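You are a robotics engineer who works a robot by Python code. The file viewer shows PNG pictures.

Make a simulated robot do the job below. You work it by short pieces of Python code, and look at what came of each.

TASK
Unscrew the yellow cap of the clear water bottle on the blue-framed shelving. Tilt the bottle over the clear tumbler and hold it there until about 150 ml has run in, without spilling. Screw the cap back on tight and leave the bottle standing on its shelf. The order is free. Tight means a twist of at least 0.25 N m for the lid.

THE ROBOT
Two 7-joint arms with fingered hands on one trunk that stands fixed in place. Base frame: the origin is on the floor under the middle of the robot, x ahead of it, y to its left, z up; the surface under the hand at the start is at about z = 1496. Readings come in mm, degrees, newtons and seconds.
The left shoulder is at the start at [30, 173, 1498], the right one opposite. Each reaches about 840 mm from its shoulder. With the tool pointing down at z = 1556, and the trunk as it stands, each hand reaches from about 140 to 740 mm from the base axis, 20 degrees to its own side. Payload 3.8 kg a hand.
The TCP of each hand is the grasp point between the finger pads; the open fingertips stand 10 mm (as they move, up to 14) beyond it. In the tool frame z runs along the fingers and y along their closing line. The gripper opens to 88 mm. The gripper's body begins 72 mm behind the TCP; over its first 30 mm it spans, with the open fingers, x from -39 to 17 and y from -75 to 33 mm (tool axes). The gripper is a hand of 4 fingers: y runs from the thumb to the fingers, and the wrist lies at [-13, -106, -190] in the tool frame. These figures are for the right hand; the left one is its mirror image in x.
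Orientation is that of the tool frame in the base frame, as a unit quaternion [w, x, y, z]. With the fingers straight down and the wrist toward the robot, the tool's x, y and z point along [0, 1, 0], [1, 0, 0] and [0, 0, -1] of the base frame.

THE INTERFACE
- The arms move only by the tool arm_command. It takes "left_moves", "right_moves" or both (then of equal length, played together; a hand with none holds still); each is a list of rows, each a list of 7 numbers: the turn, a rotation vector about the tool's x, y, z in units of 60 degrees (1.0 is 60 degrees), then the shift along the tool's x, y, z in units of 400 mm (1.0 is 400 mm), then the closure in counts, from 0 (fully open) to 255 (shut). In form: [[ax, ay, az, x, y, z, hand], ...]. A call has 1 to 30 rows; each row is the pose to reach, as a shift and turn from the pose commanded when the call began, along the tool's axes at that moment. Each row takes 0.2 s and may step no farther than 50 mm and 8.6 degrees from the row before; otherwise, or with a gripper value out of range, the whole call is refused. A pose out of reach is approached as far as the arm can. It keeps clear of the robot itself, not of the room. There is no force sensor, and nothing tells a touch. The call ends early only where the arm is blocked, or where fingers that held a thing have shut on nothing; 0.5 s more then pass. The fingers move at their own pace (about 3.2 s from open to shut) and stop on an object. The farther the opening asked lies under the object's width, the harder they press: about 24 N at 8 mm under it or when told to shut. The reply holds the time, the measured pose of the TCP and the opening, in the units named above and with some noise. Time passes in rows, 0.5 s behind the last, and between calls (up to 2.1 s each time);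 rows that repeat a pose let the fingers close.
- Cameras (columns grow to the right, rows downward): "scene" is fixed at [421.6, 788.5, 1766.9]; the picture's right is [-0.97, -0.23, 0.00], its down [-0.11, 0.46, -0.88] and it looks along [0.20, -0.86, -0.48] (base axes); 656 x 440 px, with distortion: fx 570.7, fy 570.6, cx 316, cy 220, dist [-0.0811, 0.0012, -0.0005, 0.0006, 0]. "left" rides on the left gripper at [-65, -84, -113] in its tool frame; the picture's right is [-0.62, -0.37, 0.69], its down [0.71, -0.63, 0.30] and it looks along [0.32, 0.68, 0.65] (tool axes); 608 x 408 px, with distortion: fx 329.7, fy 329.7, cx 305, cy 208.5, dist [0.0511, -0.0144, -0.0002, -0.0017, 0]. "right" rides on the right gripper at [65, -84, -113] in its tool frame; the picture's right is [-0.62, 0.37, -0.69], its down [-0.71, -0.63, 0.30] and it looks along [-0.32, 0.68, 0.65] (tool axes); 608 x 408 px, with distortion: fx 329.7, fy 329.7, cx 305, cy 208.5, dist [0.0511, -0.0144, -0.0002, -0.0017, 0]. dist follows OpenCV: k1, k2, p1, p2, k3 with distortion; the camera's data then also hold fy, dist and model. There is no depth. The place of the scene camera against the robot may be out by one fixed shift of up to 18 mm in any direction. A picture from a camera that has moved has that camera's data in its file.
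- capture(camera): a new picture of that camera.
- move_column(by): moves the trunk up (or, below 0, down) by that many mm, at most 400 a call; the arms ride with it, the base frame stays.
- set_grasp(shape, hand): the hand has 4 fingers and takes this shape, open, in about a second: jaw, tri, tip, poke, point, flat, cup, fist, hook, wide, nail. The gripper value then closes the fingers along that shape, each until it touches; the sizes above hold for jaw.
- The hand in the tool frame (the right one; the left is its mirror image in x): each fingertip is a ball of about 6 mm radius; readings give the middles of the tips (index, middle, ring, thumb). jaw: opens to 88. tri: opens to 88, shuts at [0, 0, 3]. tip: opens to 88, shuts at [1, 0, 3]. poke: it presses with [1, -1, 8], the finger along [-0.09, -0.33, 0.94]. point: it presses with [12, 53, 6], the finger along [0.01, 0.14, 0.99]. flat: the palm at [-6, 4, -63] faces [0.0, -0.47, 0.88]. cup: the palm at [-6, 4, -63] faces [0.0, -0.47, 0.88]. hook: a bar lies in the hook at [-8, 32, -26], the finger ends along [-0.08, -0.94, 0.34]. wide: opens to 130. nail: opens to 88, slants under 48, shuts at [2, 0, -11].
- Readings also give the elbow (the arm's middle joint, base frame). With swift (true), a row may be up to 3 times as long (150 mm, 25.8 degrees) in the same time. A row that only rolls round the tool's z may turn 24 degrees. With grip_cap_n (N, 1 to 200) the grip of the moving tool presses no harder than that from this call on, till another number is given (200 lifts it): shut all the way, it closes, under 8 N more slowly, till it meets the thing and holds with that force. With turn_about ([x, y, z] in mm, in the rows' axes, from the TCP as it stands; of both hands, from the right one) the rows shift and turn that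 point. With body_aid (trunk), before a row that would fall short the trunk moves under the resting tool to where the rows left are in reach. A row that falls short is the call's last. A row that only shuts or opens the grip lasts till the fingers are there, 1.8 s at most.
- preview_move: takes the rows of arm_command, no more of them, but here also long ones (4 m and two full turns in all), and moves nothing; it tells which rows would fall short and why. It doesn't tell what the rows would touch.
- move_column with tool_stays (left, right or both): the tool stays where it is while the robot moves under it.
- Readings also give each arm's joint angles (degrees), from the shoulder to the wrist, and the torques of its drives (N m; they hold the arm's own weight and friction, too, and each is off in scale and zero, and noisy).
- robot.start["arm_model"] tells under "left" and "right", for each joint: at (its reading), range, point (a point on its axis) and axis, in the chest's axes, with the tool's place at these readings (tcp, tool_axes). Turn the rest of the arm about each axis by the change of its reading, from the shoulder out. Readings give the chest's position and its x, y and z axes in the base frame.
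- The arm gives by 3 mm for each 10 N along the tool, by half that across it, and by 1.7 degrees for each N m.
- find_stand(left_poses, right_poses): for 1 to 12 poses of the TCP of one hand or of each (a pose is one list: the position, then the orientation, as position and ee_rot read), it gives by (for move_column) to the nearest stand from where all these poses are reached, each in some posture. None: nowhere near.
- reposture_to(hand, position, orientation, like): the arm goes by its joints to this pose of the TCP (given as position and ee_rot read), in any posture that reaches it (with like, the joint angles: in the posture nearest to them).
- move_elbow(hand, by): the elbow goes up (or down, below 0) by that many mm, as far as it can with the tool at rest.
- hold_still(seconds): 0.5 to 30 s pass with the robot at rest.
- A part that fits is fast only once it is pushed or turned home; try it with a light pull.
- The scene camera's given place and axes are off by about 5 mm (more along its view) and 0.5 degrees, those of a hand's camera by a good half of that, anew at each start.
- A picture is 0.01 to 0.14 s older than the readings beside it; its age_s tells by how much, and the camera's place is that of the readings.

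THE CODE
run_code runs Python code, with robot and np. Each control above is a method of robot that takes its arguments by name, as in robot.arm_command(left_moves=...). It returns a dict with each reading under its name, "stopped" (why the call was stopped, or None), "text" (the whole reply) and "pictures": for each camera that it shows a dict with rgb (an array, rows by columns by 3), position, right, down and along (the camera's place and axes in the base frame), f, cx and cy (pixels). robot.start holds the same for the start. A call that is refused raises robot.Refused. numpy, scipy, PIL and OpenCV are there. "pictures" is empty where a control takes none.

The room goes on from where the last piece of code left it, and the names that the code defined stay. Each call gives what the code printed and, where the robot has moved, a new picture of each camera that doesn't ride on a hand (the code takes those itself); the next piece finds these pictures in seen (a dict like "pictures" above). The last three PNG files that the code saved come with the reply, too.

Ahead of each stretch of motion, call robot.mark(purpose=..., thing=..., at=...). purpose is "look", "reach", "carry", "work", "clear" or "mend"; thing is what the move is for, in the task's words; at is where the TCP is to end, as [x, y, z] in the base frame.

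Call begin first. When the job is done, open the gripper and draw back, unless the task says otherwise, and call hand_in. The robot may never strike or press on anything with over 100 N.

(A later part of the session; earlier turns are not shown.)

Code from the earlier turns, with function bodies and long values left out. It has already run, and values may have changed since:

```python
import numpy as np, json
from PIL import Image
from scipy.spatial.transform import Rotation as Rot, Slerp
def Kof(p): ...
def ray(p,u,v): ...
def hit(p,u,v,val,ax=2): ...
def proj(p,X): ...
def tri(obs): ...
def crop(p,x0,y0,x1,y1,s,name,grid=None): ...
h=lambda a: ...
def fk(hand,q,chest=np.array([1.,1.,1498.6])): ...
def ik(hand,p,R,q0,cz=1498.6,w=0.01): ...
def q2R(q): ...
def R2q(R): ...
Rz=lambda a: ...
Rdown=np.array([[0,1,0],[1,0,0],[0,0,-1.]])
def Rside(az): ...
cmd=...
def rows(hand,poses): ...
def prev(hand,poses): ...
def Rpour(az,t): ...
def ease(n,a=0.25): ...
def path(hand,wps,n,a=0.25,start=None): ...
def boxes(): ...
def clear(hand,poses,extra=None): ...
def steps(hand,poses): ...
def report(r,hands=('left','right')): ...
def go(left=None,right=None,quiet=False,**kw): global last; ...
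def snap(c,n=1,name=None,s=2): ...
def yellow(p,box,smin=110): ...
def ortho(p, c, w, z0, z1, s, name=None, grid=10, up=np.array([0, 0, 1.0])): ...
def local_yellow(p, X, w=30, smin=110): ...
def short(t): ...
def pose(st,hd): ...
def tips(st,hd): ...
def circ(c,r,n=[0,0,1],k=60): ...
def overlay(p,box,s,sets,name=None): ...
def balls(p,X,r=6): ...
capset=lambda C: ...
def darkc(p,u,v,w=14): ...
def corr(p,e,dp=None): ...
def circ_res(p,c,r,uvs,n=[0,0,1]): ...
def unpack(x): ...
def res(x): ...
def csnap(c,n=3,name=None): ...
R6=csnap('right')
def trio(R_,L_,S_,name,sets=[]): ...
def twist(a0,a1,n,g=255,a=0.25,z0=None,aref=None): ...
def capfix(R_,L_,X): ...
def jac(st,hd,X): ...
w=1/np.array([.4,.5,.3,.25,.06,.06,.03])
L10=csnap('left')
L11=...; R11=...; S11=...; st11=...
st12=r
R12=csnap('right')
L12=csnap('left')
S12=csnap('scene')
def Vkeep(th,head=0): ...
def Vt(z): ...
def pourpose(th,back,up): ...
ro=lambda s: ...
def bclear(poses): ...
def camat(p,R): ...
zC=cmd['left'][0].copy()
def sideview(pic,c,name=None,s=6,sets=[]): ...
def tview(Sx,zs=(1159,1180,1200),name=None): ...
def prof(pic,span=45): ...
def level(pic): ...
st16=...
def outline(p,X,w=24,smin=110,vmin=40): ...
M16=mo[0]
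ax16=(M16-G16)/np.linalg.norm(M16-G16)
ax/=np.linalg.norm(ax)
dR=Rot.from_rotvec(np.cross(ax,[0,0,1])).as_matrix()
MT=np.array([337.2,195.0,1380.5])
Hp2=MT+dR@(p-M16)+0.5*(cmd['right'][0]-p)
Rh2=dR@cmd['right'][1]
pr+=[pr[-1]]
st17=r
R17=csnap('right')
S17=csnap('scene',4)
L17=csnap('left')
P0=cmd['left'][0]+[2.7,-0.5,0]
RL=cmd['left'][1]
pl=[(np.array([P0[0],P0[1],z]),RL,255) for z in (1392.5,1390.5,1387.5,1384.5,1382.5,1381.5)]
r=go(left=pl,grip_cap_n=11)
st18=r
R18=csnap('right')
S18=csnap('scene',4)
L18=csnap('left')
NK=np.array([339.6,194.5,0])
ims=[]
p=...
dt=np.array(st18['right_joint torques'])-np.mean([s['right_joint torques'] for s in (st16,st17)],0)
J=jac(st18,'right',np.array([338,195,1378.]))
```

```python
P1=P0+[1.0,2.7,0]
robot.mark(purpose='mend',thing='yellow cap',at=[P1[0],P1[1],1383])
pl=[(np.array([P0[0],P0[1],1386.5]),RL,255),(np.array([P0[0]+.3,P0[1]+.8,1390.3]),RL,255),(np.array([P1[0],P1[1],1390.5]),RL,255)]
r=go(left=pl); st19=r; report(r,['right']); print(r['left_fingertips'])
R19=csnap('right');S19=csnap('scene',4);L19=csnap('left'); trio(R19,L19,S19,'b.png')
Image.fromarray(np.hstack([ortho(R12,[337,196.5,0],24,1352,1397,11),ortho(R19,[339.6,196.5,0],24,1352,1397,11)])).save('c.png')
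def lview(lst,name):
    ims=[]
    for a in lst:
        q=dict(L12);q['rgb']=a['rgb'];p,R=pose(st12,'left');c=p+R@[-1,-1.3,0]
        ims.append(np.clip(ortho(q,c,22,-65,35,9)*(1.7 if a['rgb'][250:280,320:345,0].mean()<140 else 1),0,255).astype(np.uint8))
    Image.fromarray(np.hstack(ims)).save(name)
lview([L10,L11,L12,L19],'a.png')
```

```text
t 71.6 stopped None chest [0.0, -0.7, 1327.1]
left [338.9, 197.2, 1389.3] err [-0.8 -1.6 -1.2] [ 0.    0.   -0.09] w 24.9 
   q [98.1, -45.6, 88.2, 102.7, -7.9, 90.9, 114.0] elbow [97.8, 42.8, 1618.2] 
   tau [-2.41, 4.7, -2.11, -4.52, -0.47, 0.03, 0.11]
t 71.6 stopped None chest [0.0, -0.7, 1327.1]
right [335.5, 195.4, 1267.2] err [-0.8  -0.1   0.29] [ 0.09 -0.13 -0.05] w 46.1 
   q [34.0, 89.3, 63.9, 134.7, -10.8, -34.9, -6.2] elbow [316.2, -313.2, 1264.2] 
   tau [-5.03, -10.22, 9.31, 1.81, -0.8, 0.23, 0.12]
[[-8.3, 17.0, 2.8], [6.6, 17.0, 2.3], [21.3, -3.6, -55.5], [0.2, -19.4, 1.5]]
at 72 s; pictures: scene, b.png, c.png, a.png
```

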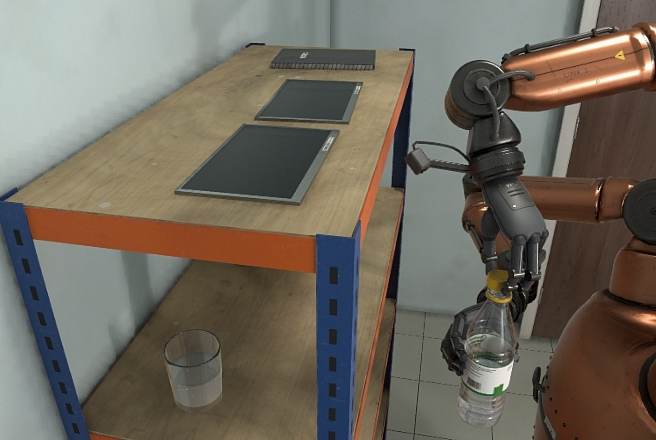

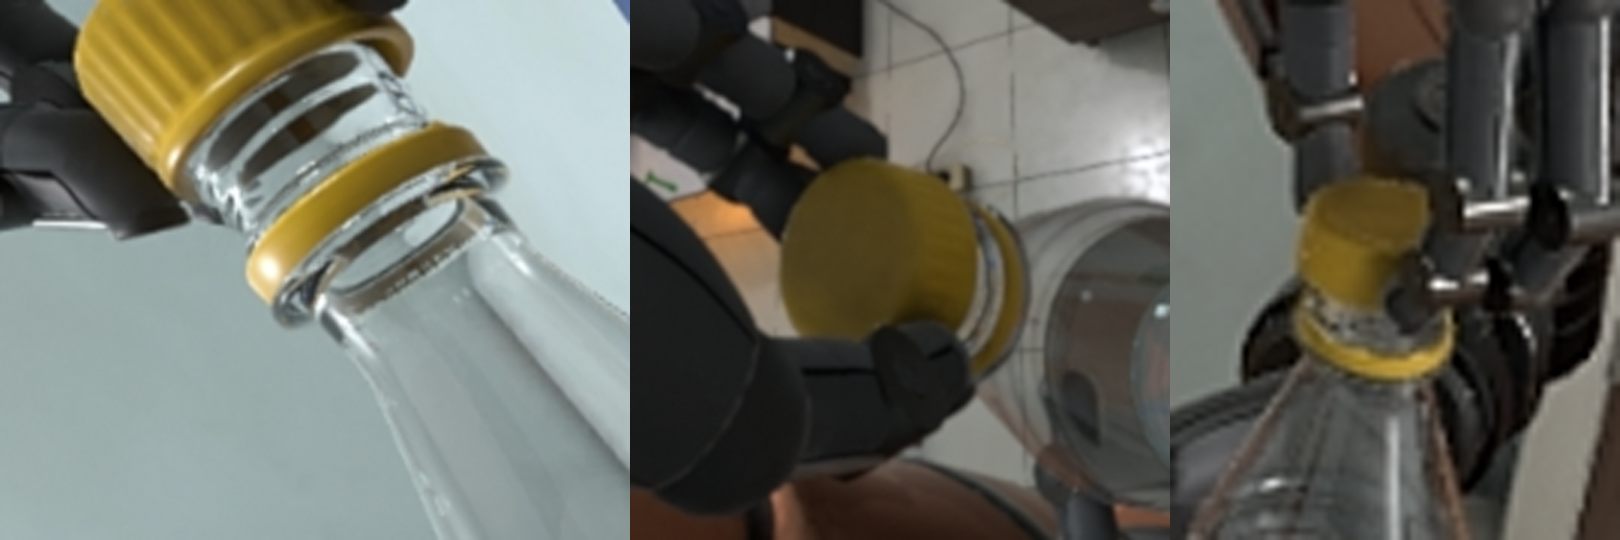

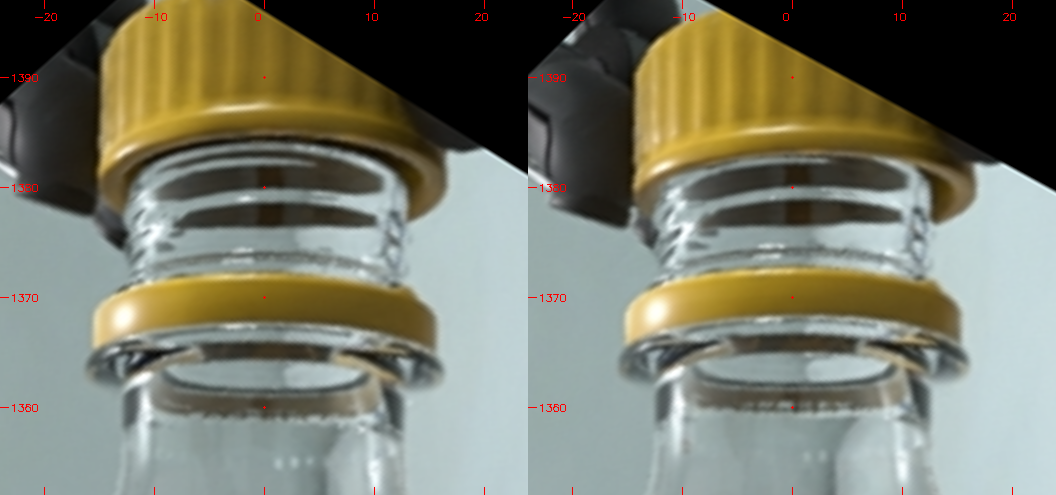

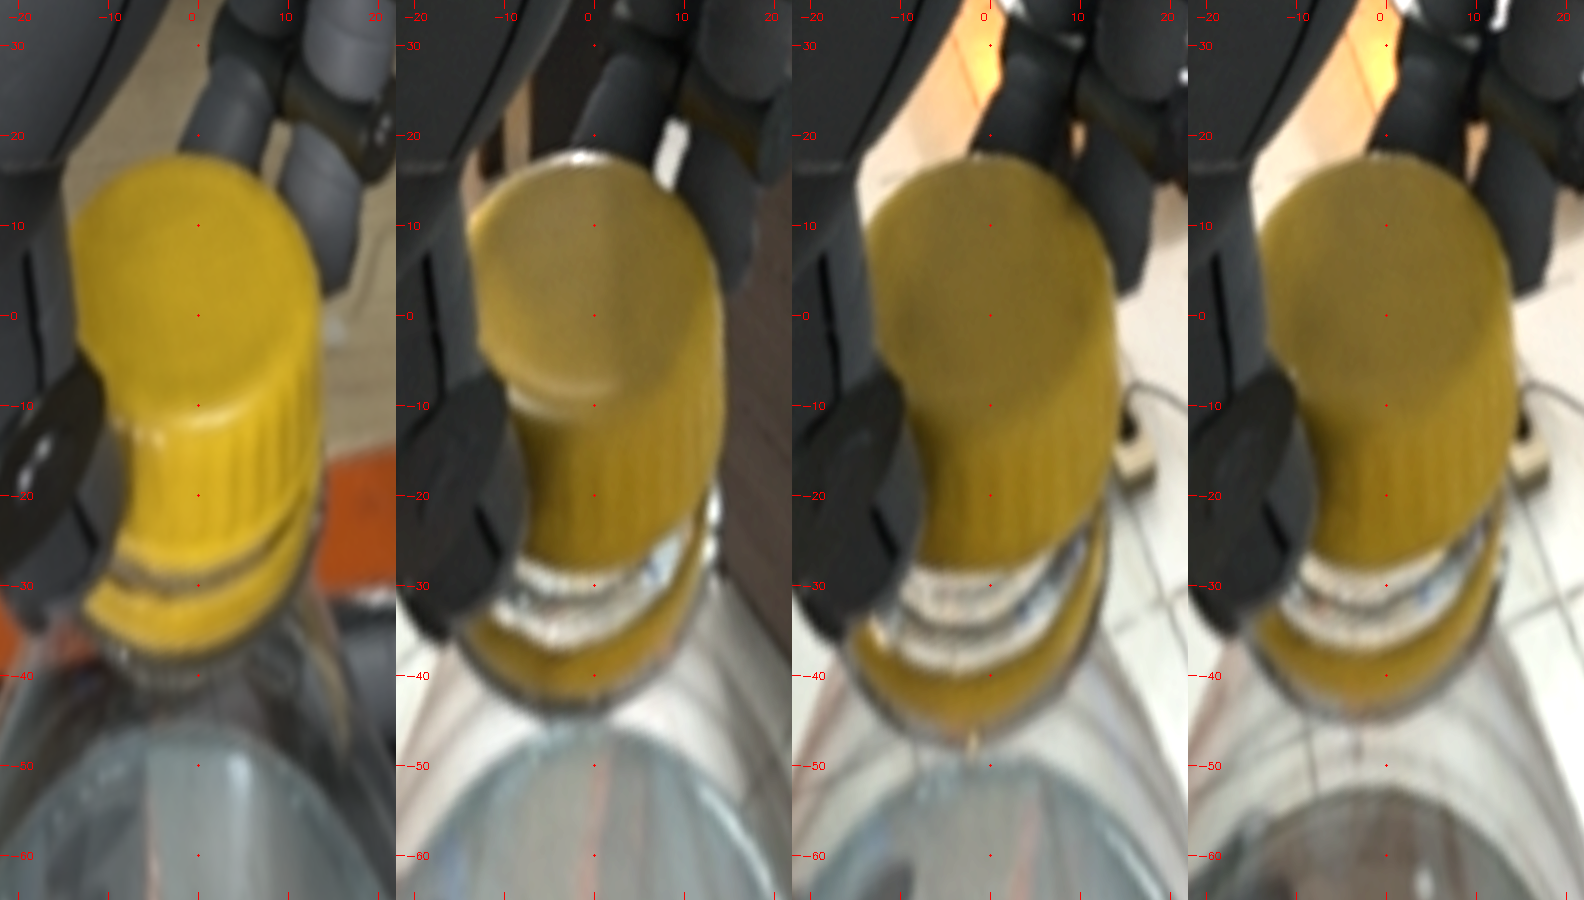

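```python
P2=P1+[-0.8,0.4,0]
base_t=np.mean([s['right_joint torques'] for s in (st16,st17,st19)],0)
def force(st,cols=[0,1,2]):
    dt=np.array(st['right_joint torques'])-base_t
    J=jac(st,'right',np.array([339,196,1376.]));return -np.linalg.lstsq((J*w[:,None])[:,cols],dt*w,rcond=None)[0]
robot.mark(purpose='carry',thing='yellow cap',at=[P2[0],P2[1],1383])
pl=[(np.array([P2[0],P2[1],z]),RL,255) for z in (1390,1388,1385.5,1383.5)]
r=go(left=pl); st20=r; report(r,['right']); print(r['left_fingertips'],'force on bottle',force(r))
R20=csnap('right');S20=csnap('scene',4);L20=csnap('left'); trio(R20,L20,S20,'b.png')
Image.fromarray(np.hstack([ortho(R11,[337,196.5,0],24,1352,1397,11),ortho(R20,[339.6,196.5,0],24,1352,1397,11)])).save('c.png')
```

```text
t 72.5 stopped None chest [0.0, -0.8, 1327.1]
left [338.8, 198.3, 1383.8] err [-0.1 -0.9  0.3] [ 0.    0.   -0.09] w 24.0 
   q [98.3, -45.8, 88.4, 103.6, -7.7, 89.9, 114.1] elbow [99.5, 42.6, 1612.0] 
   tau [-2.25, 3.74, -1.97, -4.64, -0.55, -0.21, 0.19]
t 72.5 stopped None chest [0.0, -0.8, 1327.1]
right [336.3, 194.6, 1265.4] err [ 0.   -0.9  -1.51] [ 0.06  0.09 -0.05] w 46.0 
   q [34.0, 89.3, 63.9, 134.6, -10.6, -35.0, -6.1] elbow [316.2, -313.2, 1264.2] 
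   tau [-6.0, -11.13, 9.2, 2.45, -0.77, 0.37, 0.09]
[[-7.8, 17.3, 3.7], [6.6, 17.0, 2.3], [21.3, -3.6, -55.5], [-1.3, -19.5, 2.0]] force on bottle [ 0.43 -1.06 -0.19]
at 73 s; pictures: scene, b.png, c.png
```

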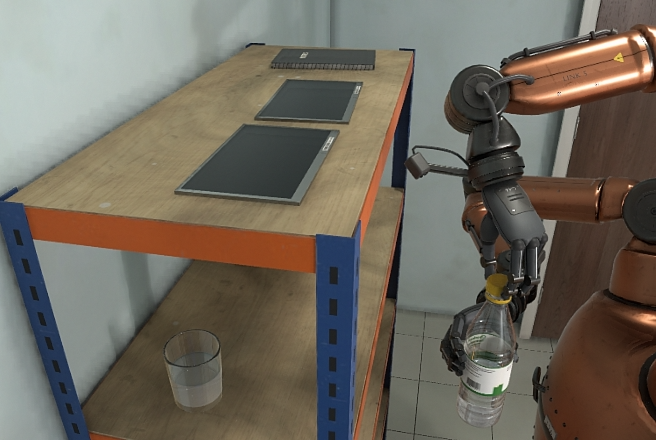

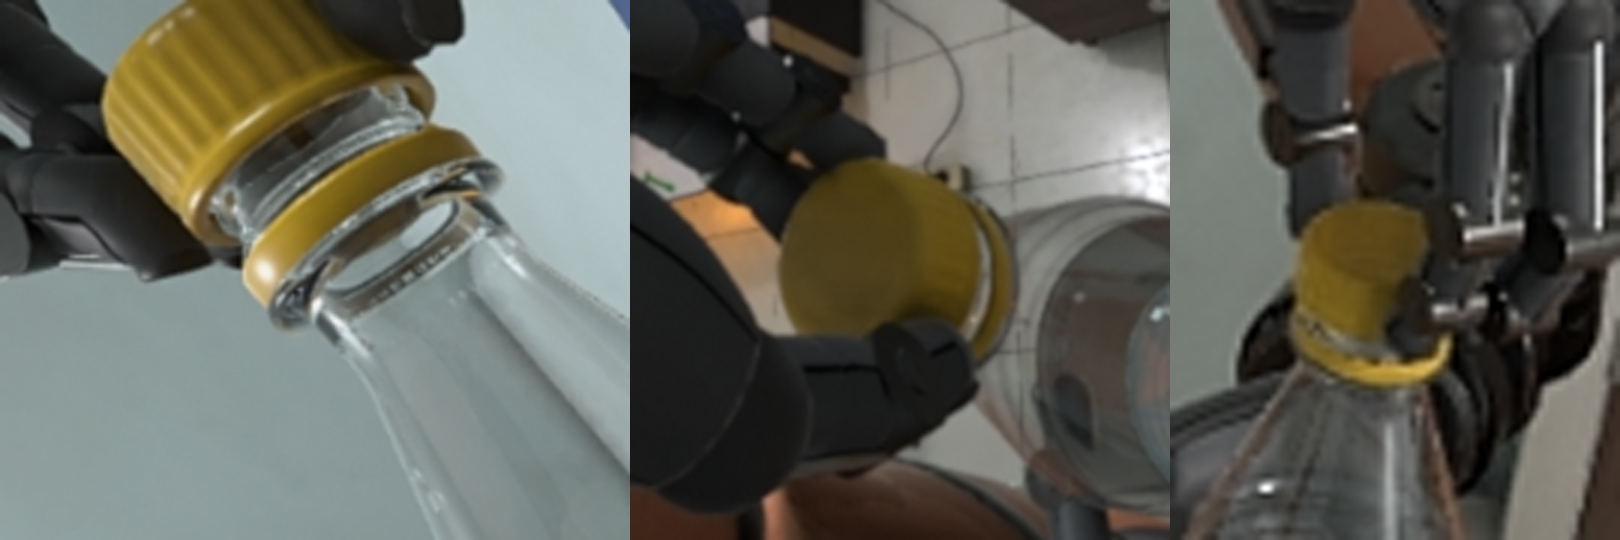

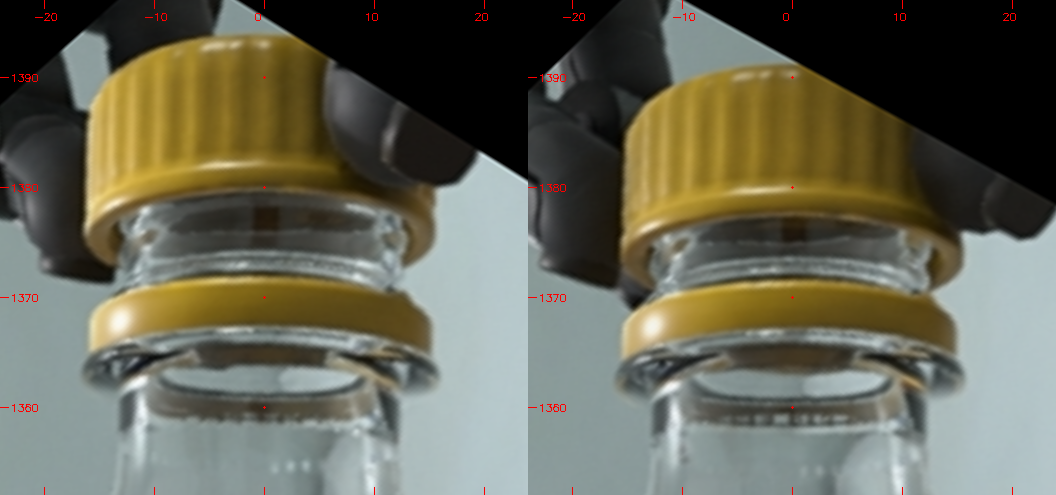

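```python
OFF=np.array([-1,-1.3,0]); AX=np.array([340.0,198.0])
def screw(a0,a1,n,z0,pitch=5.0,g=255,a=0.25,off=OFF,ax=None):
    ax=AX if ax is None else ax
    return [(np.array([*ax,z0+pitch*(t-a0)/360])-Rz(t)@Rdown@off,Rz(t)@Rdown,g) for t in a0+(a1-a0)*ease(n,a)]
pl=[(np.array([P2[0],P2[1],1382.2]),RL,255)]+screw(125,-85,16,1382.0)
t=prev('left',pl+screw(-85,-165,6,1379));print(steps('left',pl),short(t))
robot.mark(purpose='work',thing='yellow cap',at=pl[-1][0].tolist())
if 'every row' in prev('left',pl):
    r=go(left=pl); st21=r; report(r,['right']); print(r['left_fingertips'],'force on bottle',force(r))
    R21=csnap('right');S21=csnap('scene',4);L21=csnap('left'); trio(R21,L21,S21,'b.png')
    Image.fromarray(np.hstack([ortho(R6,[335.8,197.3,0],24,1352,1397,11),ortho(R20,[339.6,196.5,0],24,1352,1397,11),ortho(R21,[339.6,196.5,0],24,1352,1397,11)])).save('c.png')
```

```text
(np.float64(1.3), np.float64(17.5)) left hand would fall short: row 14, 15, 16, 17, 18, 19, 20, 21 (row 14: joint 6, 7 at its end (1 is at the shoulder); short by 2.0 mm and 86.0 degrees; another posture of the arm reaches the last pose; with body_aid the robot look
at 73 s; pictures: scene
```

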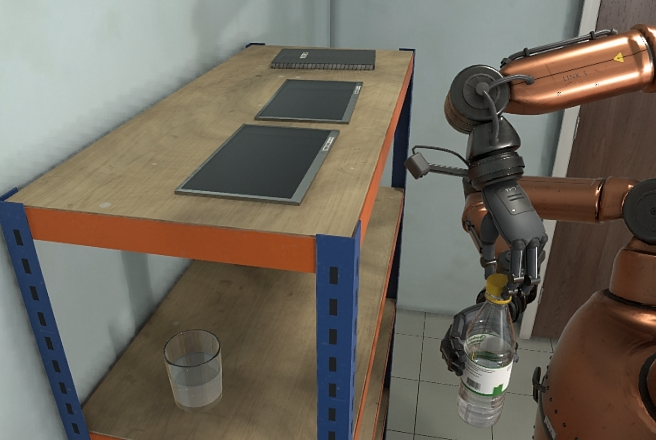

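```python
def rows(hand,poses):
    p0,R0,_=cmd[hand];out=[];pv=np.zeros(3)
    for p,R,g in poses:
        v=np.degrees(Rot.from_matrix(R0.T@R).as_rotvec());n=np.linalg.norm(v)
        if n>1e-6: v=min([v,v-360*v/n,v+360*v/n],key=lambda u:np.linalg.norm(u-pv))
        pv=v;out.append([*(v/60).tolist(),*((R0.T@(np.array(p)-p0))/400).tolist(),float(g)])
    return out
t=prev('left',pl+screw(-85,-165,6,1379));print(steps('left',pl),short(t))
if 'every row' in prev('left',pl):
    r=go(left=pl); st21=r; report(r,['right']); print(r['left_fingertips'],'force on bottle',force(r))
    R21=csnap('right');S21=csnap('scene',4);L21=csnap('left'); trio(R21,L21,S21,'b.png')
    Image.fromarray(np.hstack([ortho(R6,[335.8,197.3,0],24,1352,1397,11),ortho(R20,[339.6,196.5,0],24,1352,1397,11),ortho(R21,[339.6,196.5,0],24,1352,1397,11)])).save('c.png')
```

```text
(np.float64(1.3), np.float64(17.5)) every row is in reach left
t 76.4 stopped None chest [1.4, -0.6, 1327.7]
left [340.8, 196.2, 1380.2] err [-0.31 -0.59  1.12] [-0.11 -0.12 -0.19] w 23.3 
   q [-25.2, -3.1, -31.0, 109.7, 16.4, 72.1, -96.6] elbow [49.6, 294.2, 1630.8] 
   tau [-1.35, -2.12, 2.19, -4.4, 0.09, -0.23, -0.02]
t 76.4 stopped None chest [1.4, -0.6, 1327.7]
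right [335.7, 194.2, 1265.7] err [-0.6  -1.3  -1.21] [ 0.    0.14 -0.12] w 45.8 
   q [34.1, 89.4, 63.7, 134.6, -10.8, -35.0, -6.1] elbow [315.8, -312.8, 1263.2] 
   tau [-5.96, -10.81, 11.74, 3.03, -1.16, 0.51, 0.18]
[[-7.8, 17.3, 3.7], [6.8, 15.7, 2.8], [21.3, -3.6, -55.5], [-1.3, -19.5, 2.0]] force on bottle [ 0.56 -1.38 -4.64]
at 76 s; pictures: scene, b.png, c.png
```

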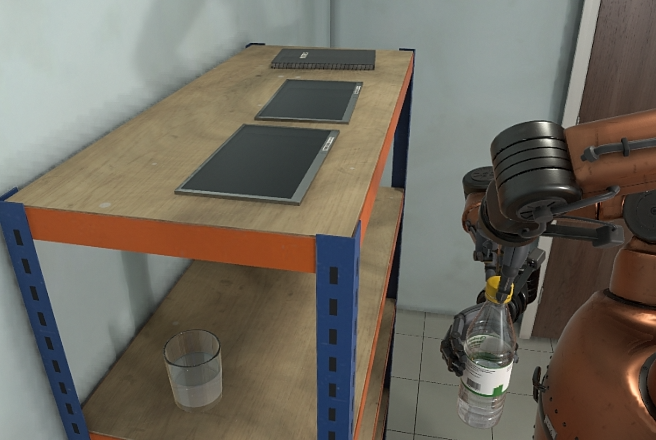

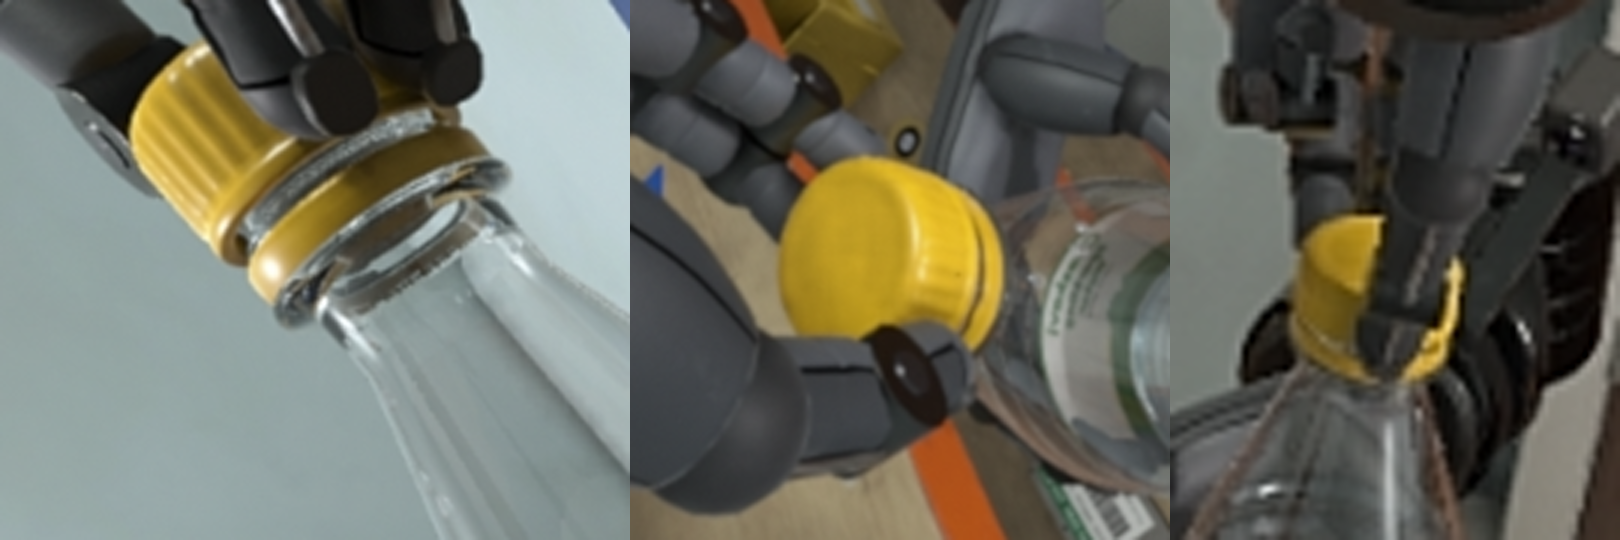

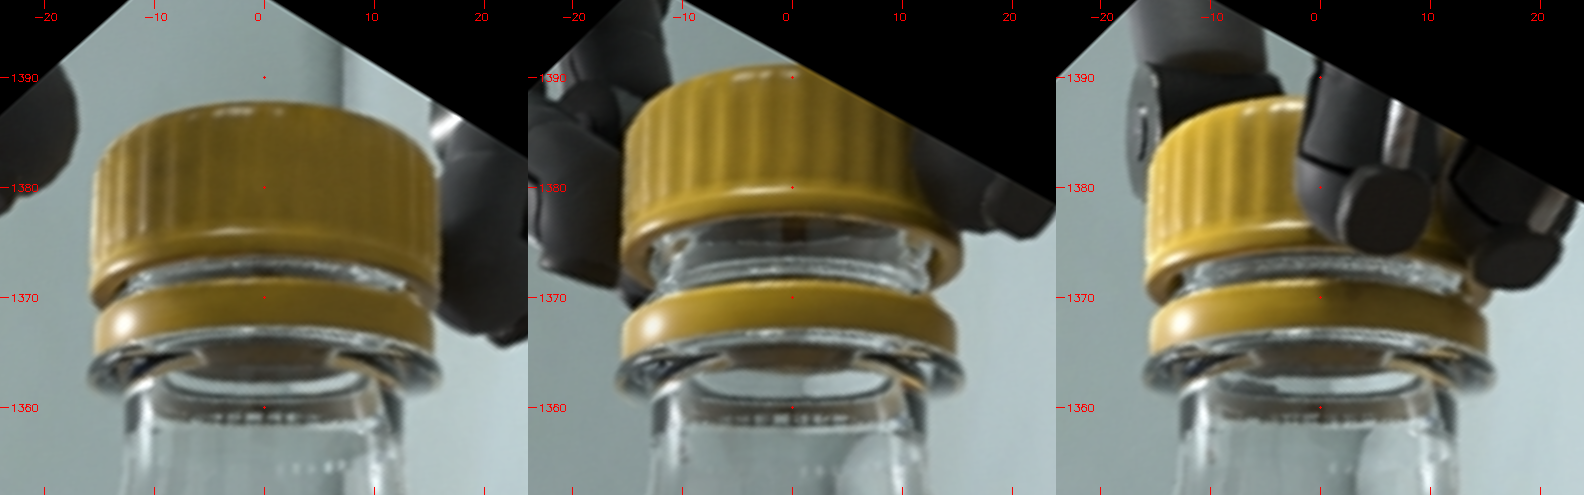

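```python
pl=screw(-85,-150,8,1379.8,a=0.3)
print(steps('left',pl),short(prev('left',pl+screw(-150,-200,5,1379,a=0))))
r=go(left=pl,grip_cap_n=200); st22=r; report(r,['right']); print(r['left_fingertips'],'force on bottle',force(r),force(r,[0,1,2,5]))
R22=csnap('right');S22=csnap('scene',4);L22=csnap('left'); trio(R22,L22,S22,'b.png')
Image.fromarray(np.hstack([ortho(R6,[335.8,197.3,0],24,1352,1397,11),ortho(R21,[339.6,196.5,0],24,1352,1397,11),ortho(R22,[339.6,196.5,0],24,1352,1397,11)])).save('c.png')
```

```text
(np.float64(0.7), np.float64(11.5)) every row is in reach left
t 78.5 stopped None chest [1.3, -0.5, 1327.7]
left [339.2, 196.5, 1380.1] err [-0.17  0.02  1.2 ] [-0.2   0.11  0.51] w 20.4 
   q [-22.5, 15.1, -24.2, 93.6, 5.8, 104.0, -146.7] elbow [139.7, 250.3, 1624.6] 
   tau [-3.28, -7.44, 1.93, -4.24, -0.1, 0.23, -0.06]
t 78.5 stopped None chest [1.3, -0.5, 1327.7]
right [335.6, 194.3, 1265.8] err [-0.7  -1.2  -1.11] [-0.17  0.17 -0.3 ] w 45.7 
   q [33.9, 89.3, 63.7, 134.8, -10.6, -35.5, -6.2] elbow [313.8, -312.7, 1265.1] 
   tau [-5.53, -11.15, 10.37, 2.66, -0.9, 0.63, 0.21]
[[-7.8, 18.0, 2.7], [7.7, 14.0, 2.9], [21.3, -3.6, -55.5], [-7.5, -17.9, 1.8]] force on bottle [ 0.77  0.1  -1.91] [-0.05  0.1  -1.83 -0.4 ]
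at 78 s; pictures: scene, b.png, c.png
```

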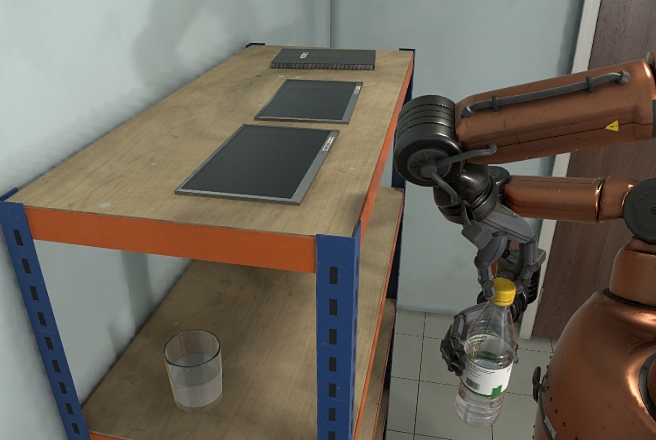

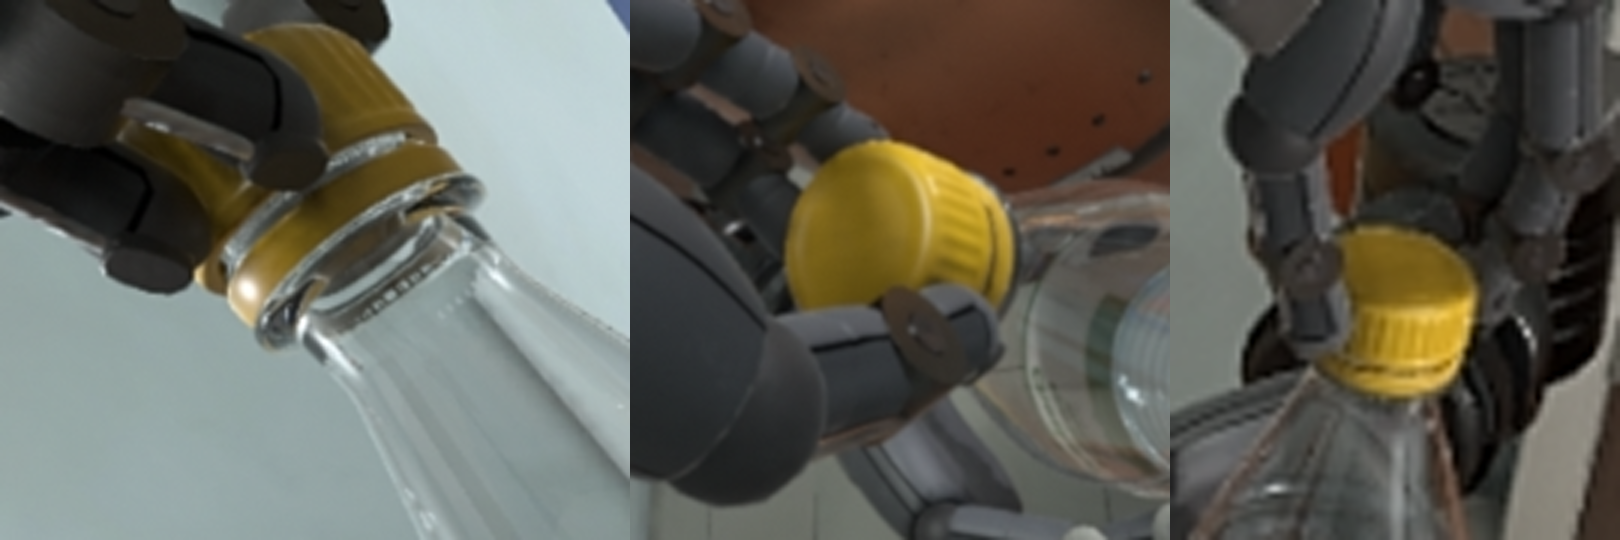

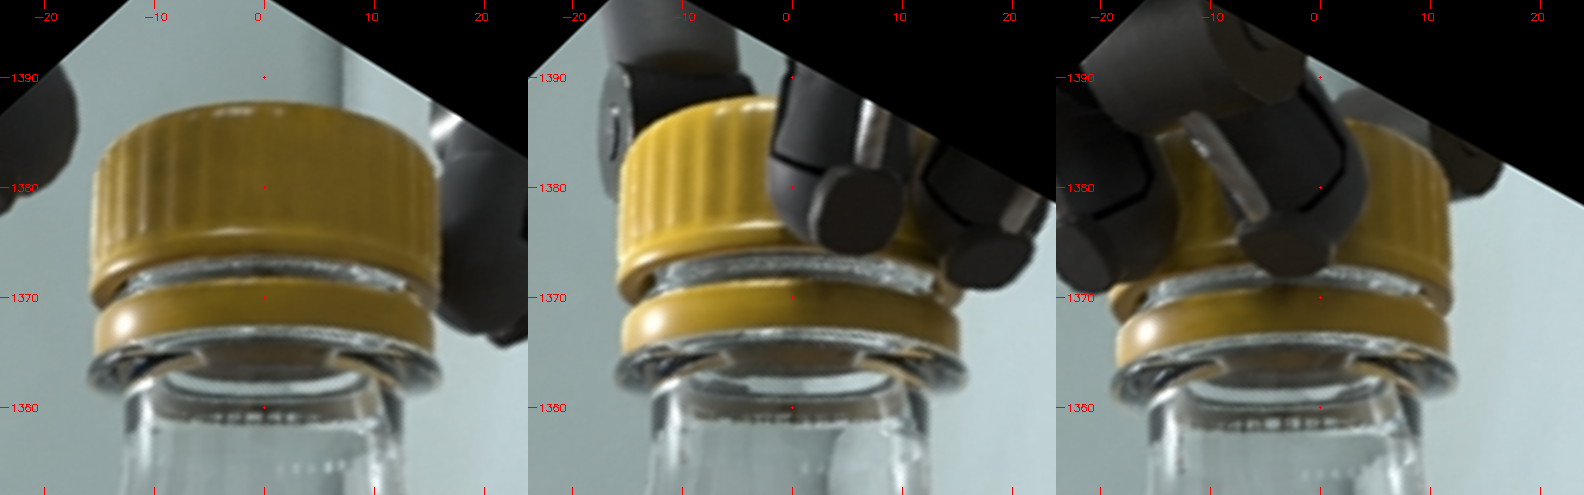

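```python
pl=screw(-150,-175,5,1379.0,pitch=0,a=0.3)
print(clear('left',pl),short(prev('left',pl)))
r=go(left=pl); st23=r; report(r,['right']); print(r['left_fingertips'],'force on bottle',force(r),force(r,[0,1,2,5]))
r=robot.hold_still(seconds=0.5); last=r; report(r); print(force(r,[0,1,2,5]))
R23=csnap('right',3,'r.png');S23=csnap('scene',4);L23=csnap('left'); trio(R23,L23,S23,'b.png')
Image.fromarray(np.hstack([ortho(R6,[335.8,197.3,0],24,1352,1397,11),ortho(R22,[336.6,197.5,0],24,1352,1397,11),ortho(R23,[337.6,197.5,0],24,1352,1397,11)])).save('c.png')
```

```text
{'top': (25, 4, 12), 'beam': (28, 2, 12), 'lbeam': (53, 0, 12), 'post': (43, 0, 12)} every row is in reach left
t 80.0 stopped None chest [1.2, -0.5, 1327.7]
left [337.3, 196.6, 1379.6] err [-1.49 -0.29  0.6 ] [ 0.08  0.08 -0.38] w 7.0 
   q [-23.6, 17.5, -18.4, 92.8, -5.5, 109.1, -164.5] elbow [153.0, 234.6, 1624.3] 
   tau [-2.9, -7.4, 1.85, -5.66, -0.32, 0.16, 0.1]
t 80.0 stopped None chest [1.2, -0.5, 1327.7]
right [335.8, 194.2, 1266.3] err [-0.5  -1.3  -0.61] [-0.25  0.64  0.4 ] w 45.4 
   q [34.0, 88.8, 63.9, 134.4, -9.9, -34.1, -5.8] elbow [315.7, -316.0, 1266.3] 
   tau [-5.9, -11.17, 8.98, 3.11, -0.88, 0.9, -0.07]
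[[-6.8, 1.8, 0.5], [3.6, 7.8, 2.3], [21.3, -3.6, -55.5], [3.4, 2.0, -5.0]] force on bottle [2.5  0.35 0.7 ] [ 1.88  0.31  0.77 -0.3 ]
t 80.5 stopped None chest [1.3, -0.6, 1327.7]
left [337.1, 196.3, 1379.5] err [-1.69 -0.59  0.5 ] [-0.01  0.16 -0.38] w 2.2 
   q [-23.6, 17.5, -18.4, 92.8, -5.5, 109.2, -164.5] elbow [153.0, 234.6, 1624.3] 
   tau [-2.78, -7.98, 1.62, -5.69, -0.43, -0.05, 0.07]
right [337.5, 194.9, 1266.6] err [ 1.2  -0.6  -0.31] [-0.27  0.87  0.26] w 44.9 
   q [33.9, 88.7, 63.9, 134.4, -9.7, -34.1, -5.7] elbow [314.8, -316.7, 1270.3] 
   tau [-6.55, -11.27, 8.89, 3.92, -1.0, 0.94, -0.17]
[ 3.01  0.5   0.66 -0.14]
at 80 s; pictures: scene, r.png, b.png, c.png
```

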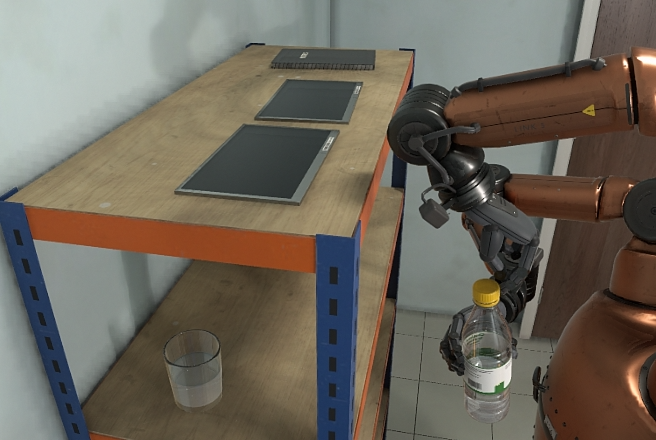

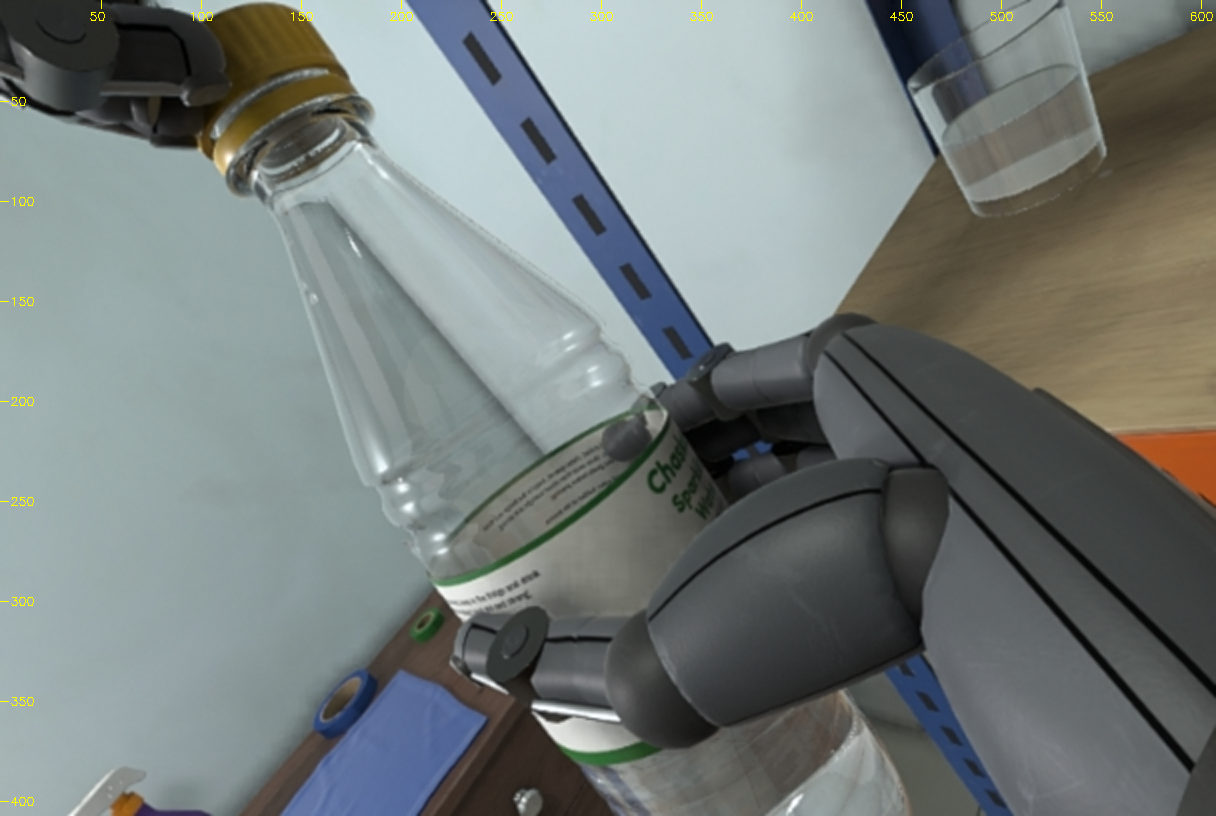

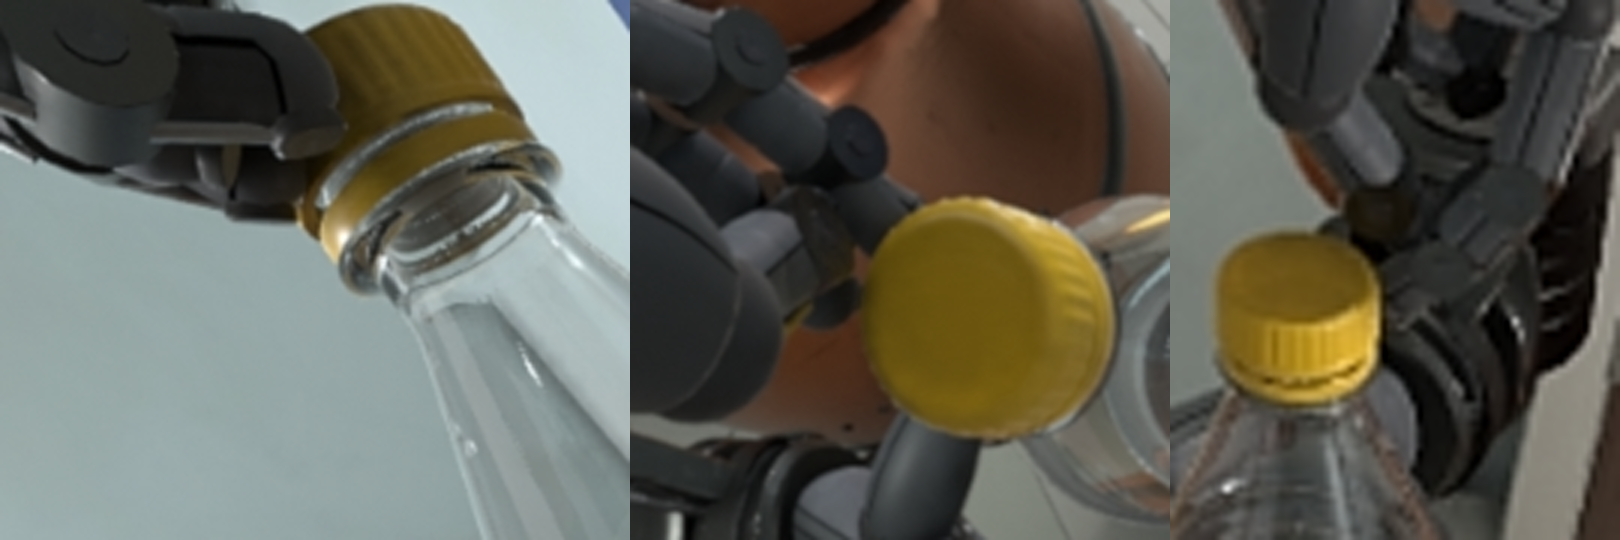

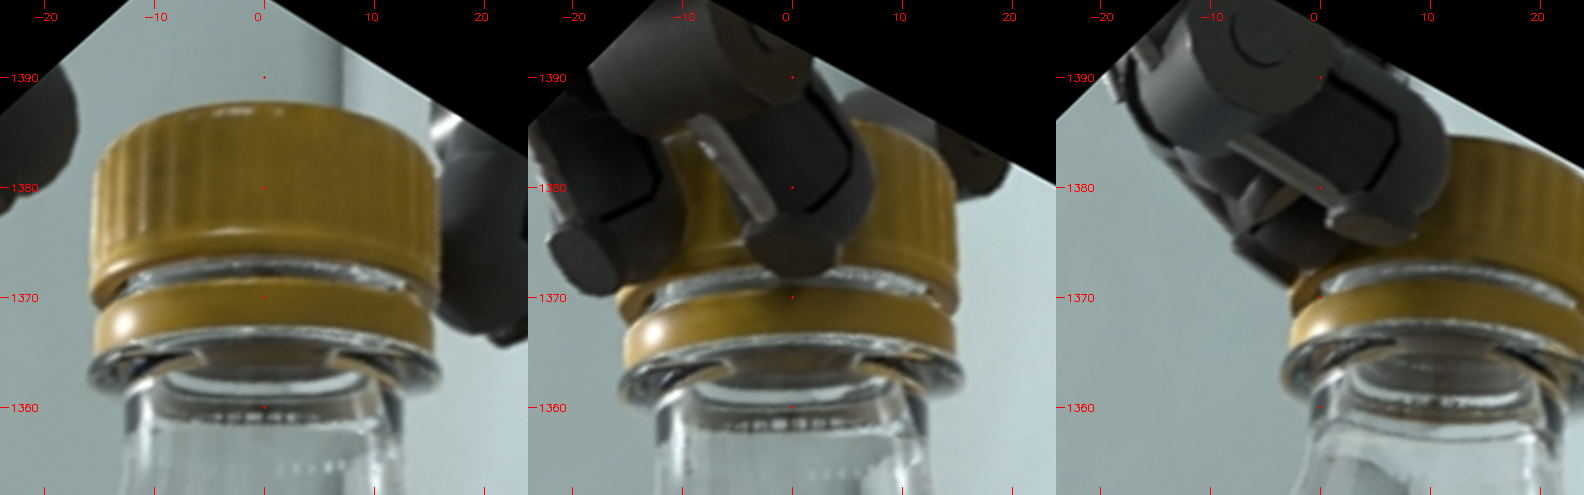

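```python
c23=capfix(R23,L23,np.array([354,215,1372.]));print(c23)
pL=cmd['left'][0].copy();away=pL-c23[0];away[2]=0;away/=np.linalg.norm(away)
robot.mark(purpose='mend',thing='yellow cap',at=[345,208,1380])
pl=[(pL+away*2+[0,0,1],Rz(-175)@Rdown,255),(pL+away*6+[0,0,4],Rz(-175)@Rdown,255),(pL+away*10+[0,0,11],Rz(-174)@Rdown,255),(pL+away*10+[0,0,20],Rz(-170)@Rdown,230)]
pl+=path('left',[(np.array([342,204,1408]),Rz(-120)@Rdown,110)],8,a=0.2,start=pl[-1])
print(steps('left',pl),clear('left',pl),short(prev('left',pl)))
r=go(left=pl); st24=r; report(r,['right']); print(r['left_fingertips'],r['right_fingertips'],force(r))
R24=csnap('right',3,'r.png');S24=csnap('scene',4);L24=csnap('left',3,'l.png')
Image.fromarray(np.hstack([overlay(a,(425,235,550,440),4,[]) for a in (S21,S23,S24)])).save('b.png')
```

```text
(array([ 355.54,  207.04, 1380.05]), [array([ 2.3, -0.6]), array([-0.7, -2.1])])
(np.float64(9.0), np.float64(7.7)) {'top': (27, 0, 12), 'beam': (30, 0, 12), 'lbeam': (58, 0, 13), 'post': (52, 0, 13)} every row is in reach left
t 81.3 stopped stopped in row 1 (left hand): the held thing left the tool; the commanded pose is now the measured one chest [1.3, -0.6, 1327.7]
left [337.1, 194.6, 1380.5] err [ -4.9  -9.4 -27.5] [ -0.05   0.26 -55.7 ] w 1.1 
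   q [-23.7, 17.5, -18.3, 92.8, -5.5, 109.3, -164.6] elbow [153.0, 234.6, 1624.3] 
   tau [-2.69, -7.4, 1.47, -5.3, -0.43, -0.25, 0.06]
clock: 81.3
left_position: [337.1, 194.6, 1380.5]
left_ee_rot: [0.001, 0.733, -0.68, -0.002]
left_width: 1.1
left_shape: tri
left_fingertips: [[-9.9, 5.9, 4.1], [7.7, -4.2, -1.7], [21.5, -3.2, -56.3], [-1.1, 6.1, -3.8]]
left_joint angles: [-23.7, 17.5, -18.3, 92.8, -5.5, 109.3, -164.6]
left_joint torques: [-2.69, -7.4, 1.47, -5.3, -0.43, -0.25, 0.06]
left_elbow: [153.0, 234.6, 1624.3]
right_position: [338.7, 195.0, 1264.3]
right_ee_rot: [-0.551, 0.441, 0.576, 0.414]
right_width: 45.4
right_shape: jaw
right_fingertips: [[2.7, 36.0, 2.9], [-10.4, 35.1, 2.7], [-22.8, 34.9, -0.4], [0.8, -28.4, 3.9]]
right_joint angles: [33.7, 88.0, 64.0, 134.0, -8.4, -33.5, -5.0]
right_joint torques: [-6.38, -10.1, 9.69, 3.95, -1.28, 1.23, -0.14]
right_elbow: [311.9, -314.3, 1273.2]
left joints allow a turn about the tool's z of: [10.0, -360.0]
trunk travel left (down, up): [-336.0, 254.0]
chest position: [1.3, -0.6, 1327.7]
chest axes: [[1.0, 0.0, -0.0004], [0.0, 1.0, -0.0001], [0.0004, 0.0001, 1.0]]
stopped in row 1 (left hand): the held thing left the tool; the commanded pose is now the measured one
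t 81.3 stopped stopped in row 1 (left hand): the held thing left the tool; the commanded pose is now the measured one chest [1.3, -0.6, 1327.7]
right [338.7, 195.0, 1264.3] err [ 2.4  -0.5  -2.61] [-0.67  2.09  0.57] w 45.4 
   q [33.7, 88.0, 64.0, 134.0, -8.4, -33.5, -5.0] elbow [311.9, -314.3, 1273.2] 
   tau [-6.38, -10.1, 9.69, 3.95, -1.28, 1.23, -0.14]
[[-9.9, 5.9, 4.1], [7.7, -4.2, -1.7], [21.5, -3.2, -56.3], [-1.1, 6.1, -3.8]] [[2.7, 36.0, 2.9], [-10.4, 35.1, 2.7], [-22.8, 34.9, -0.4], [0.8, -28.4, 3.9]] [ 4.08  1.55 -1.08]
at 81 s; pictures: scene, r.png, l.png, b.png
```

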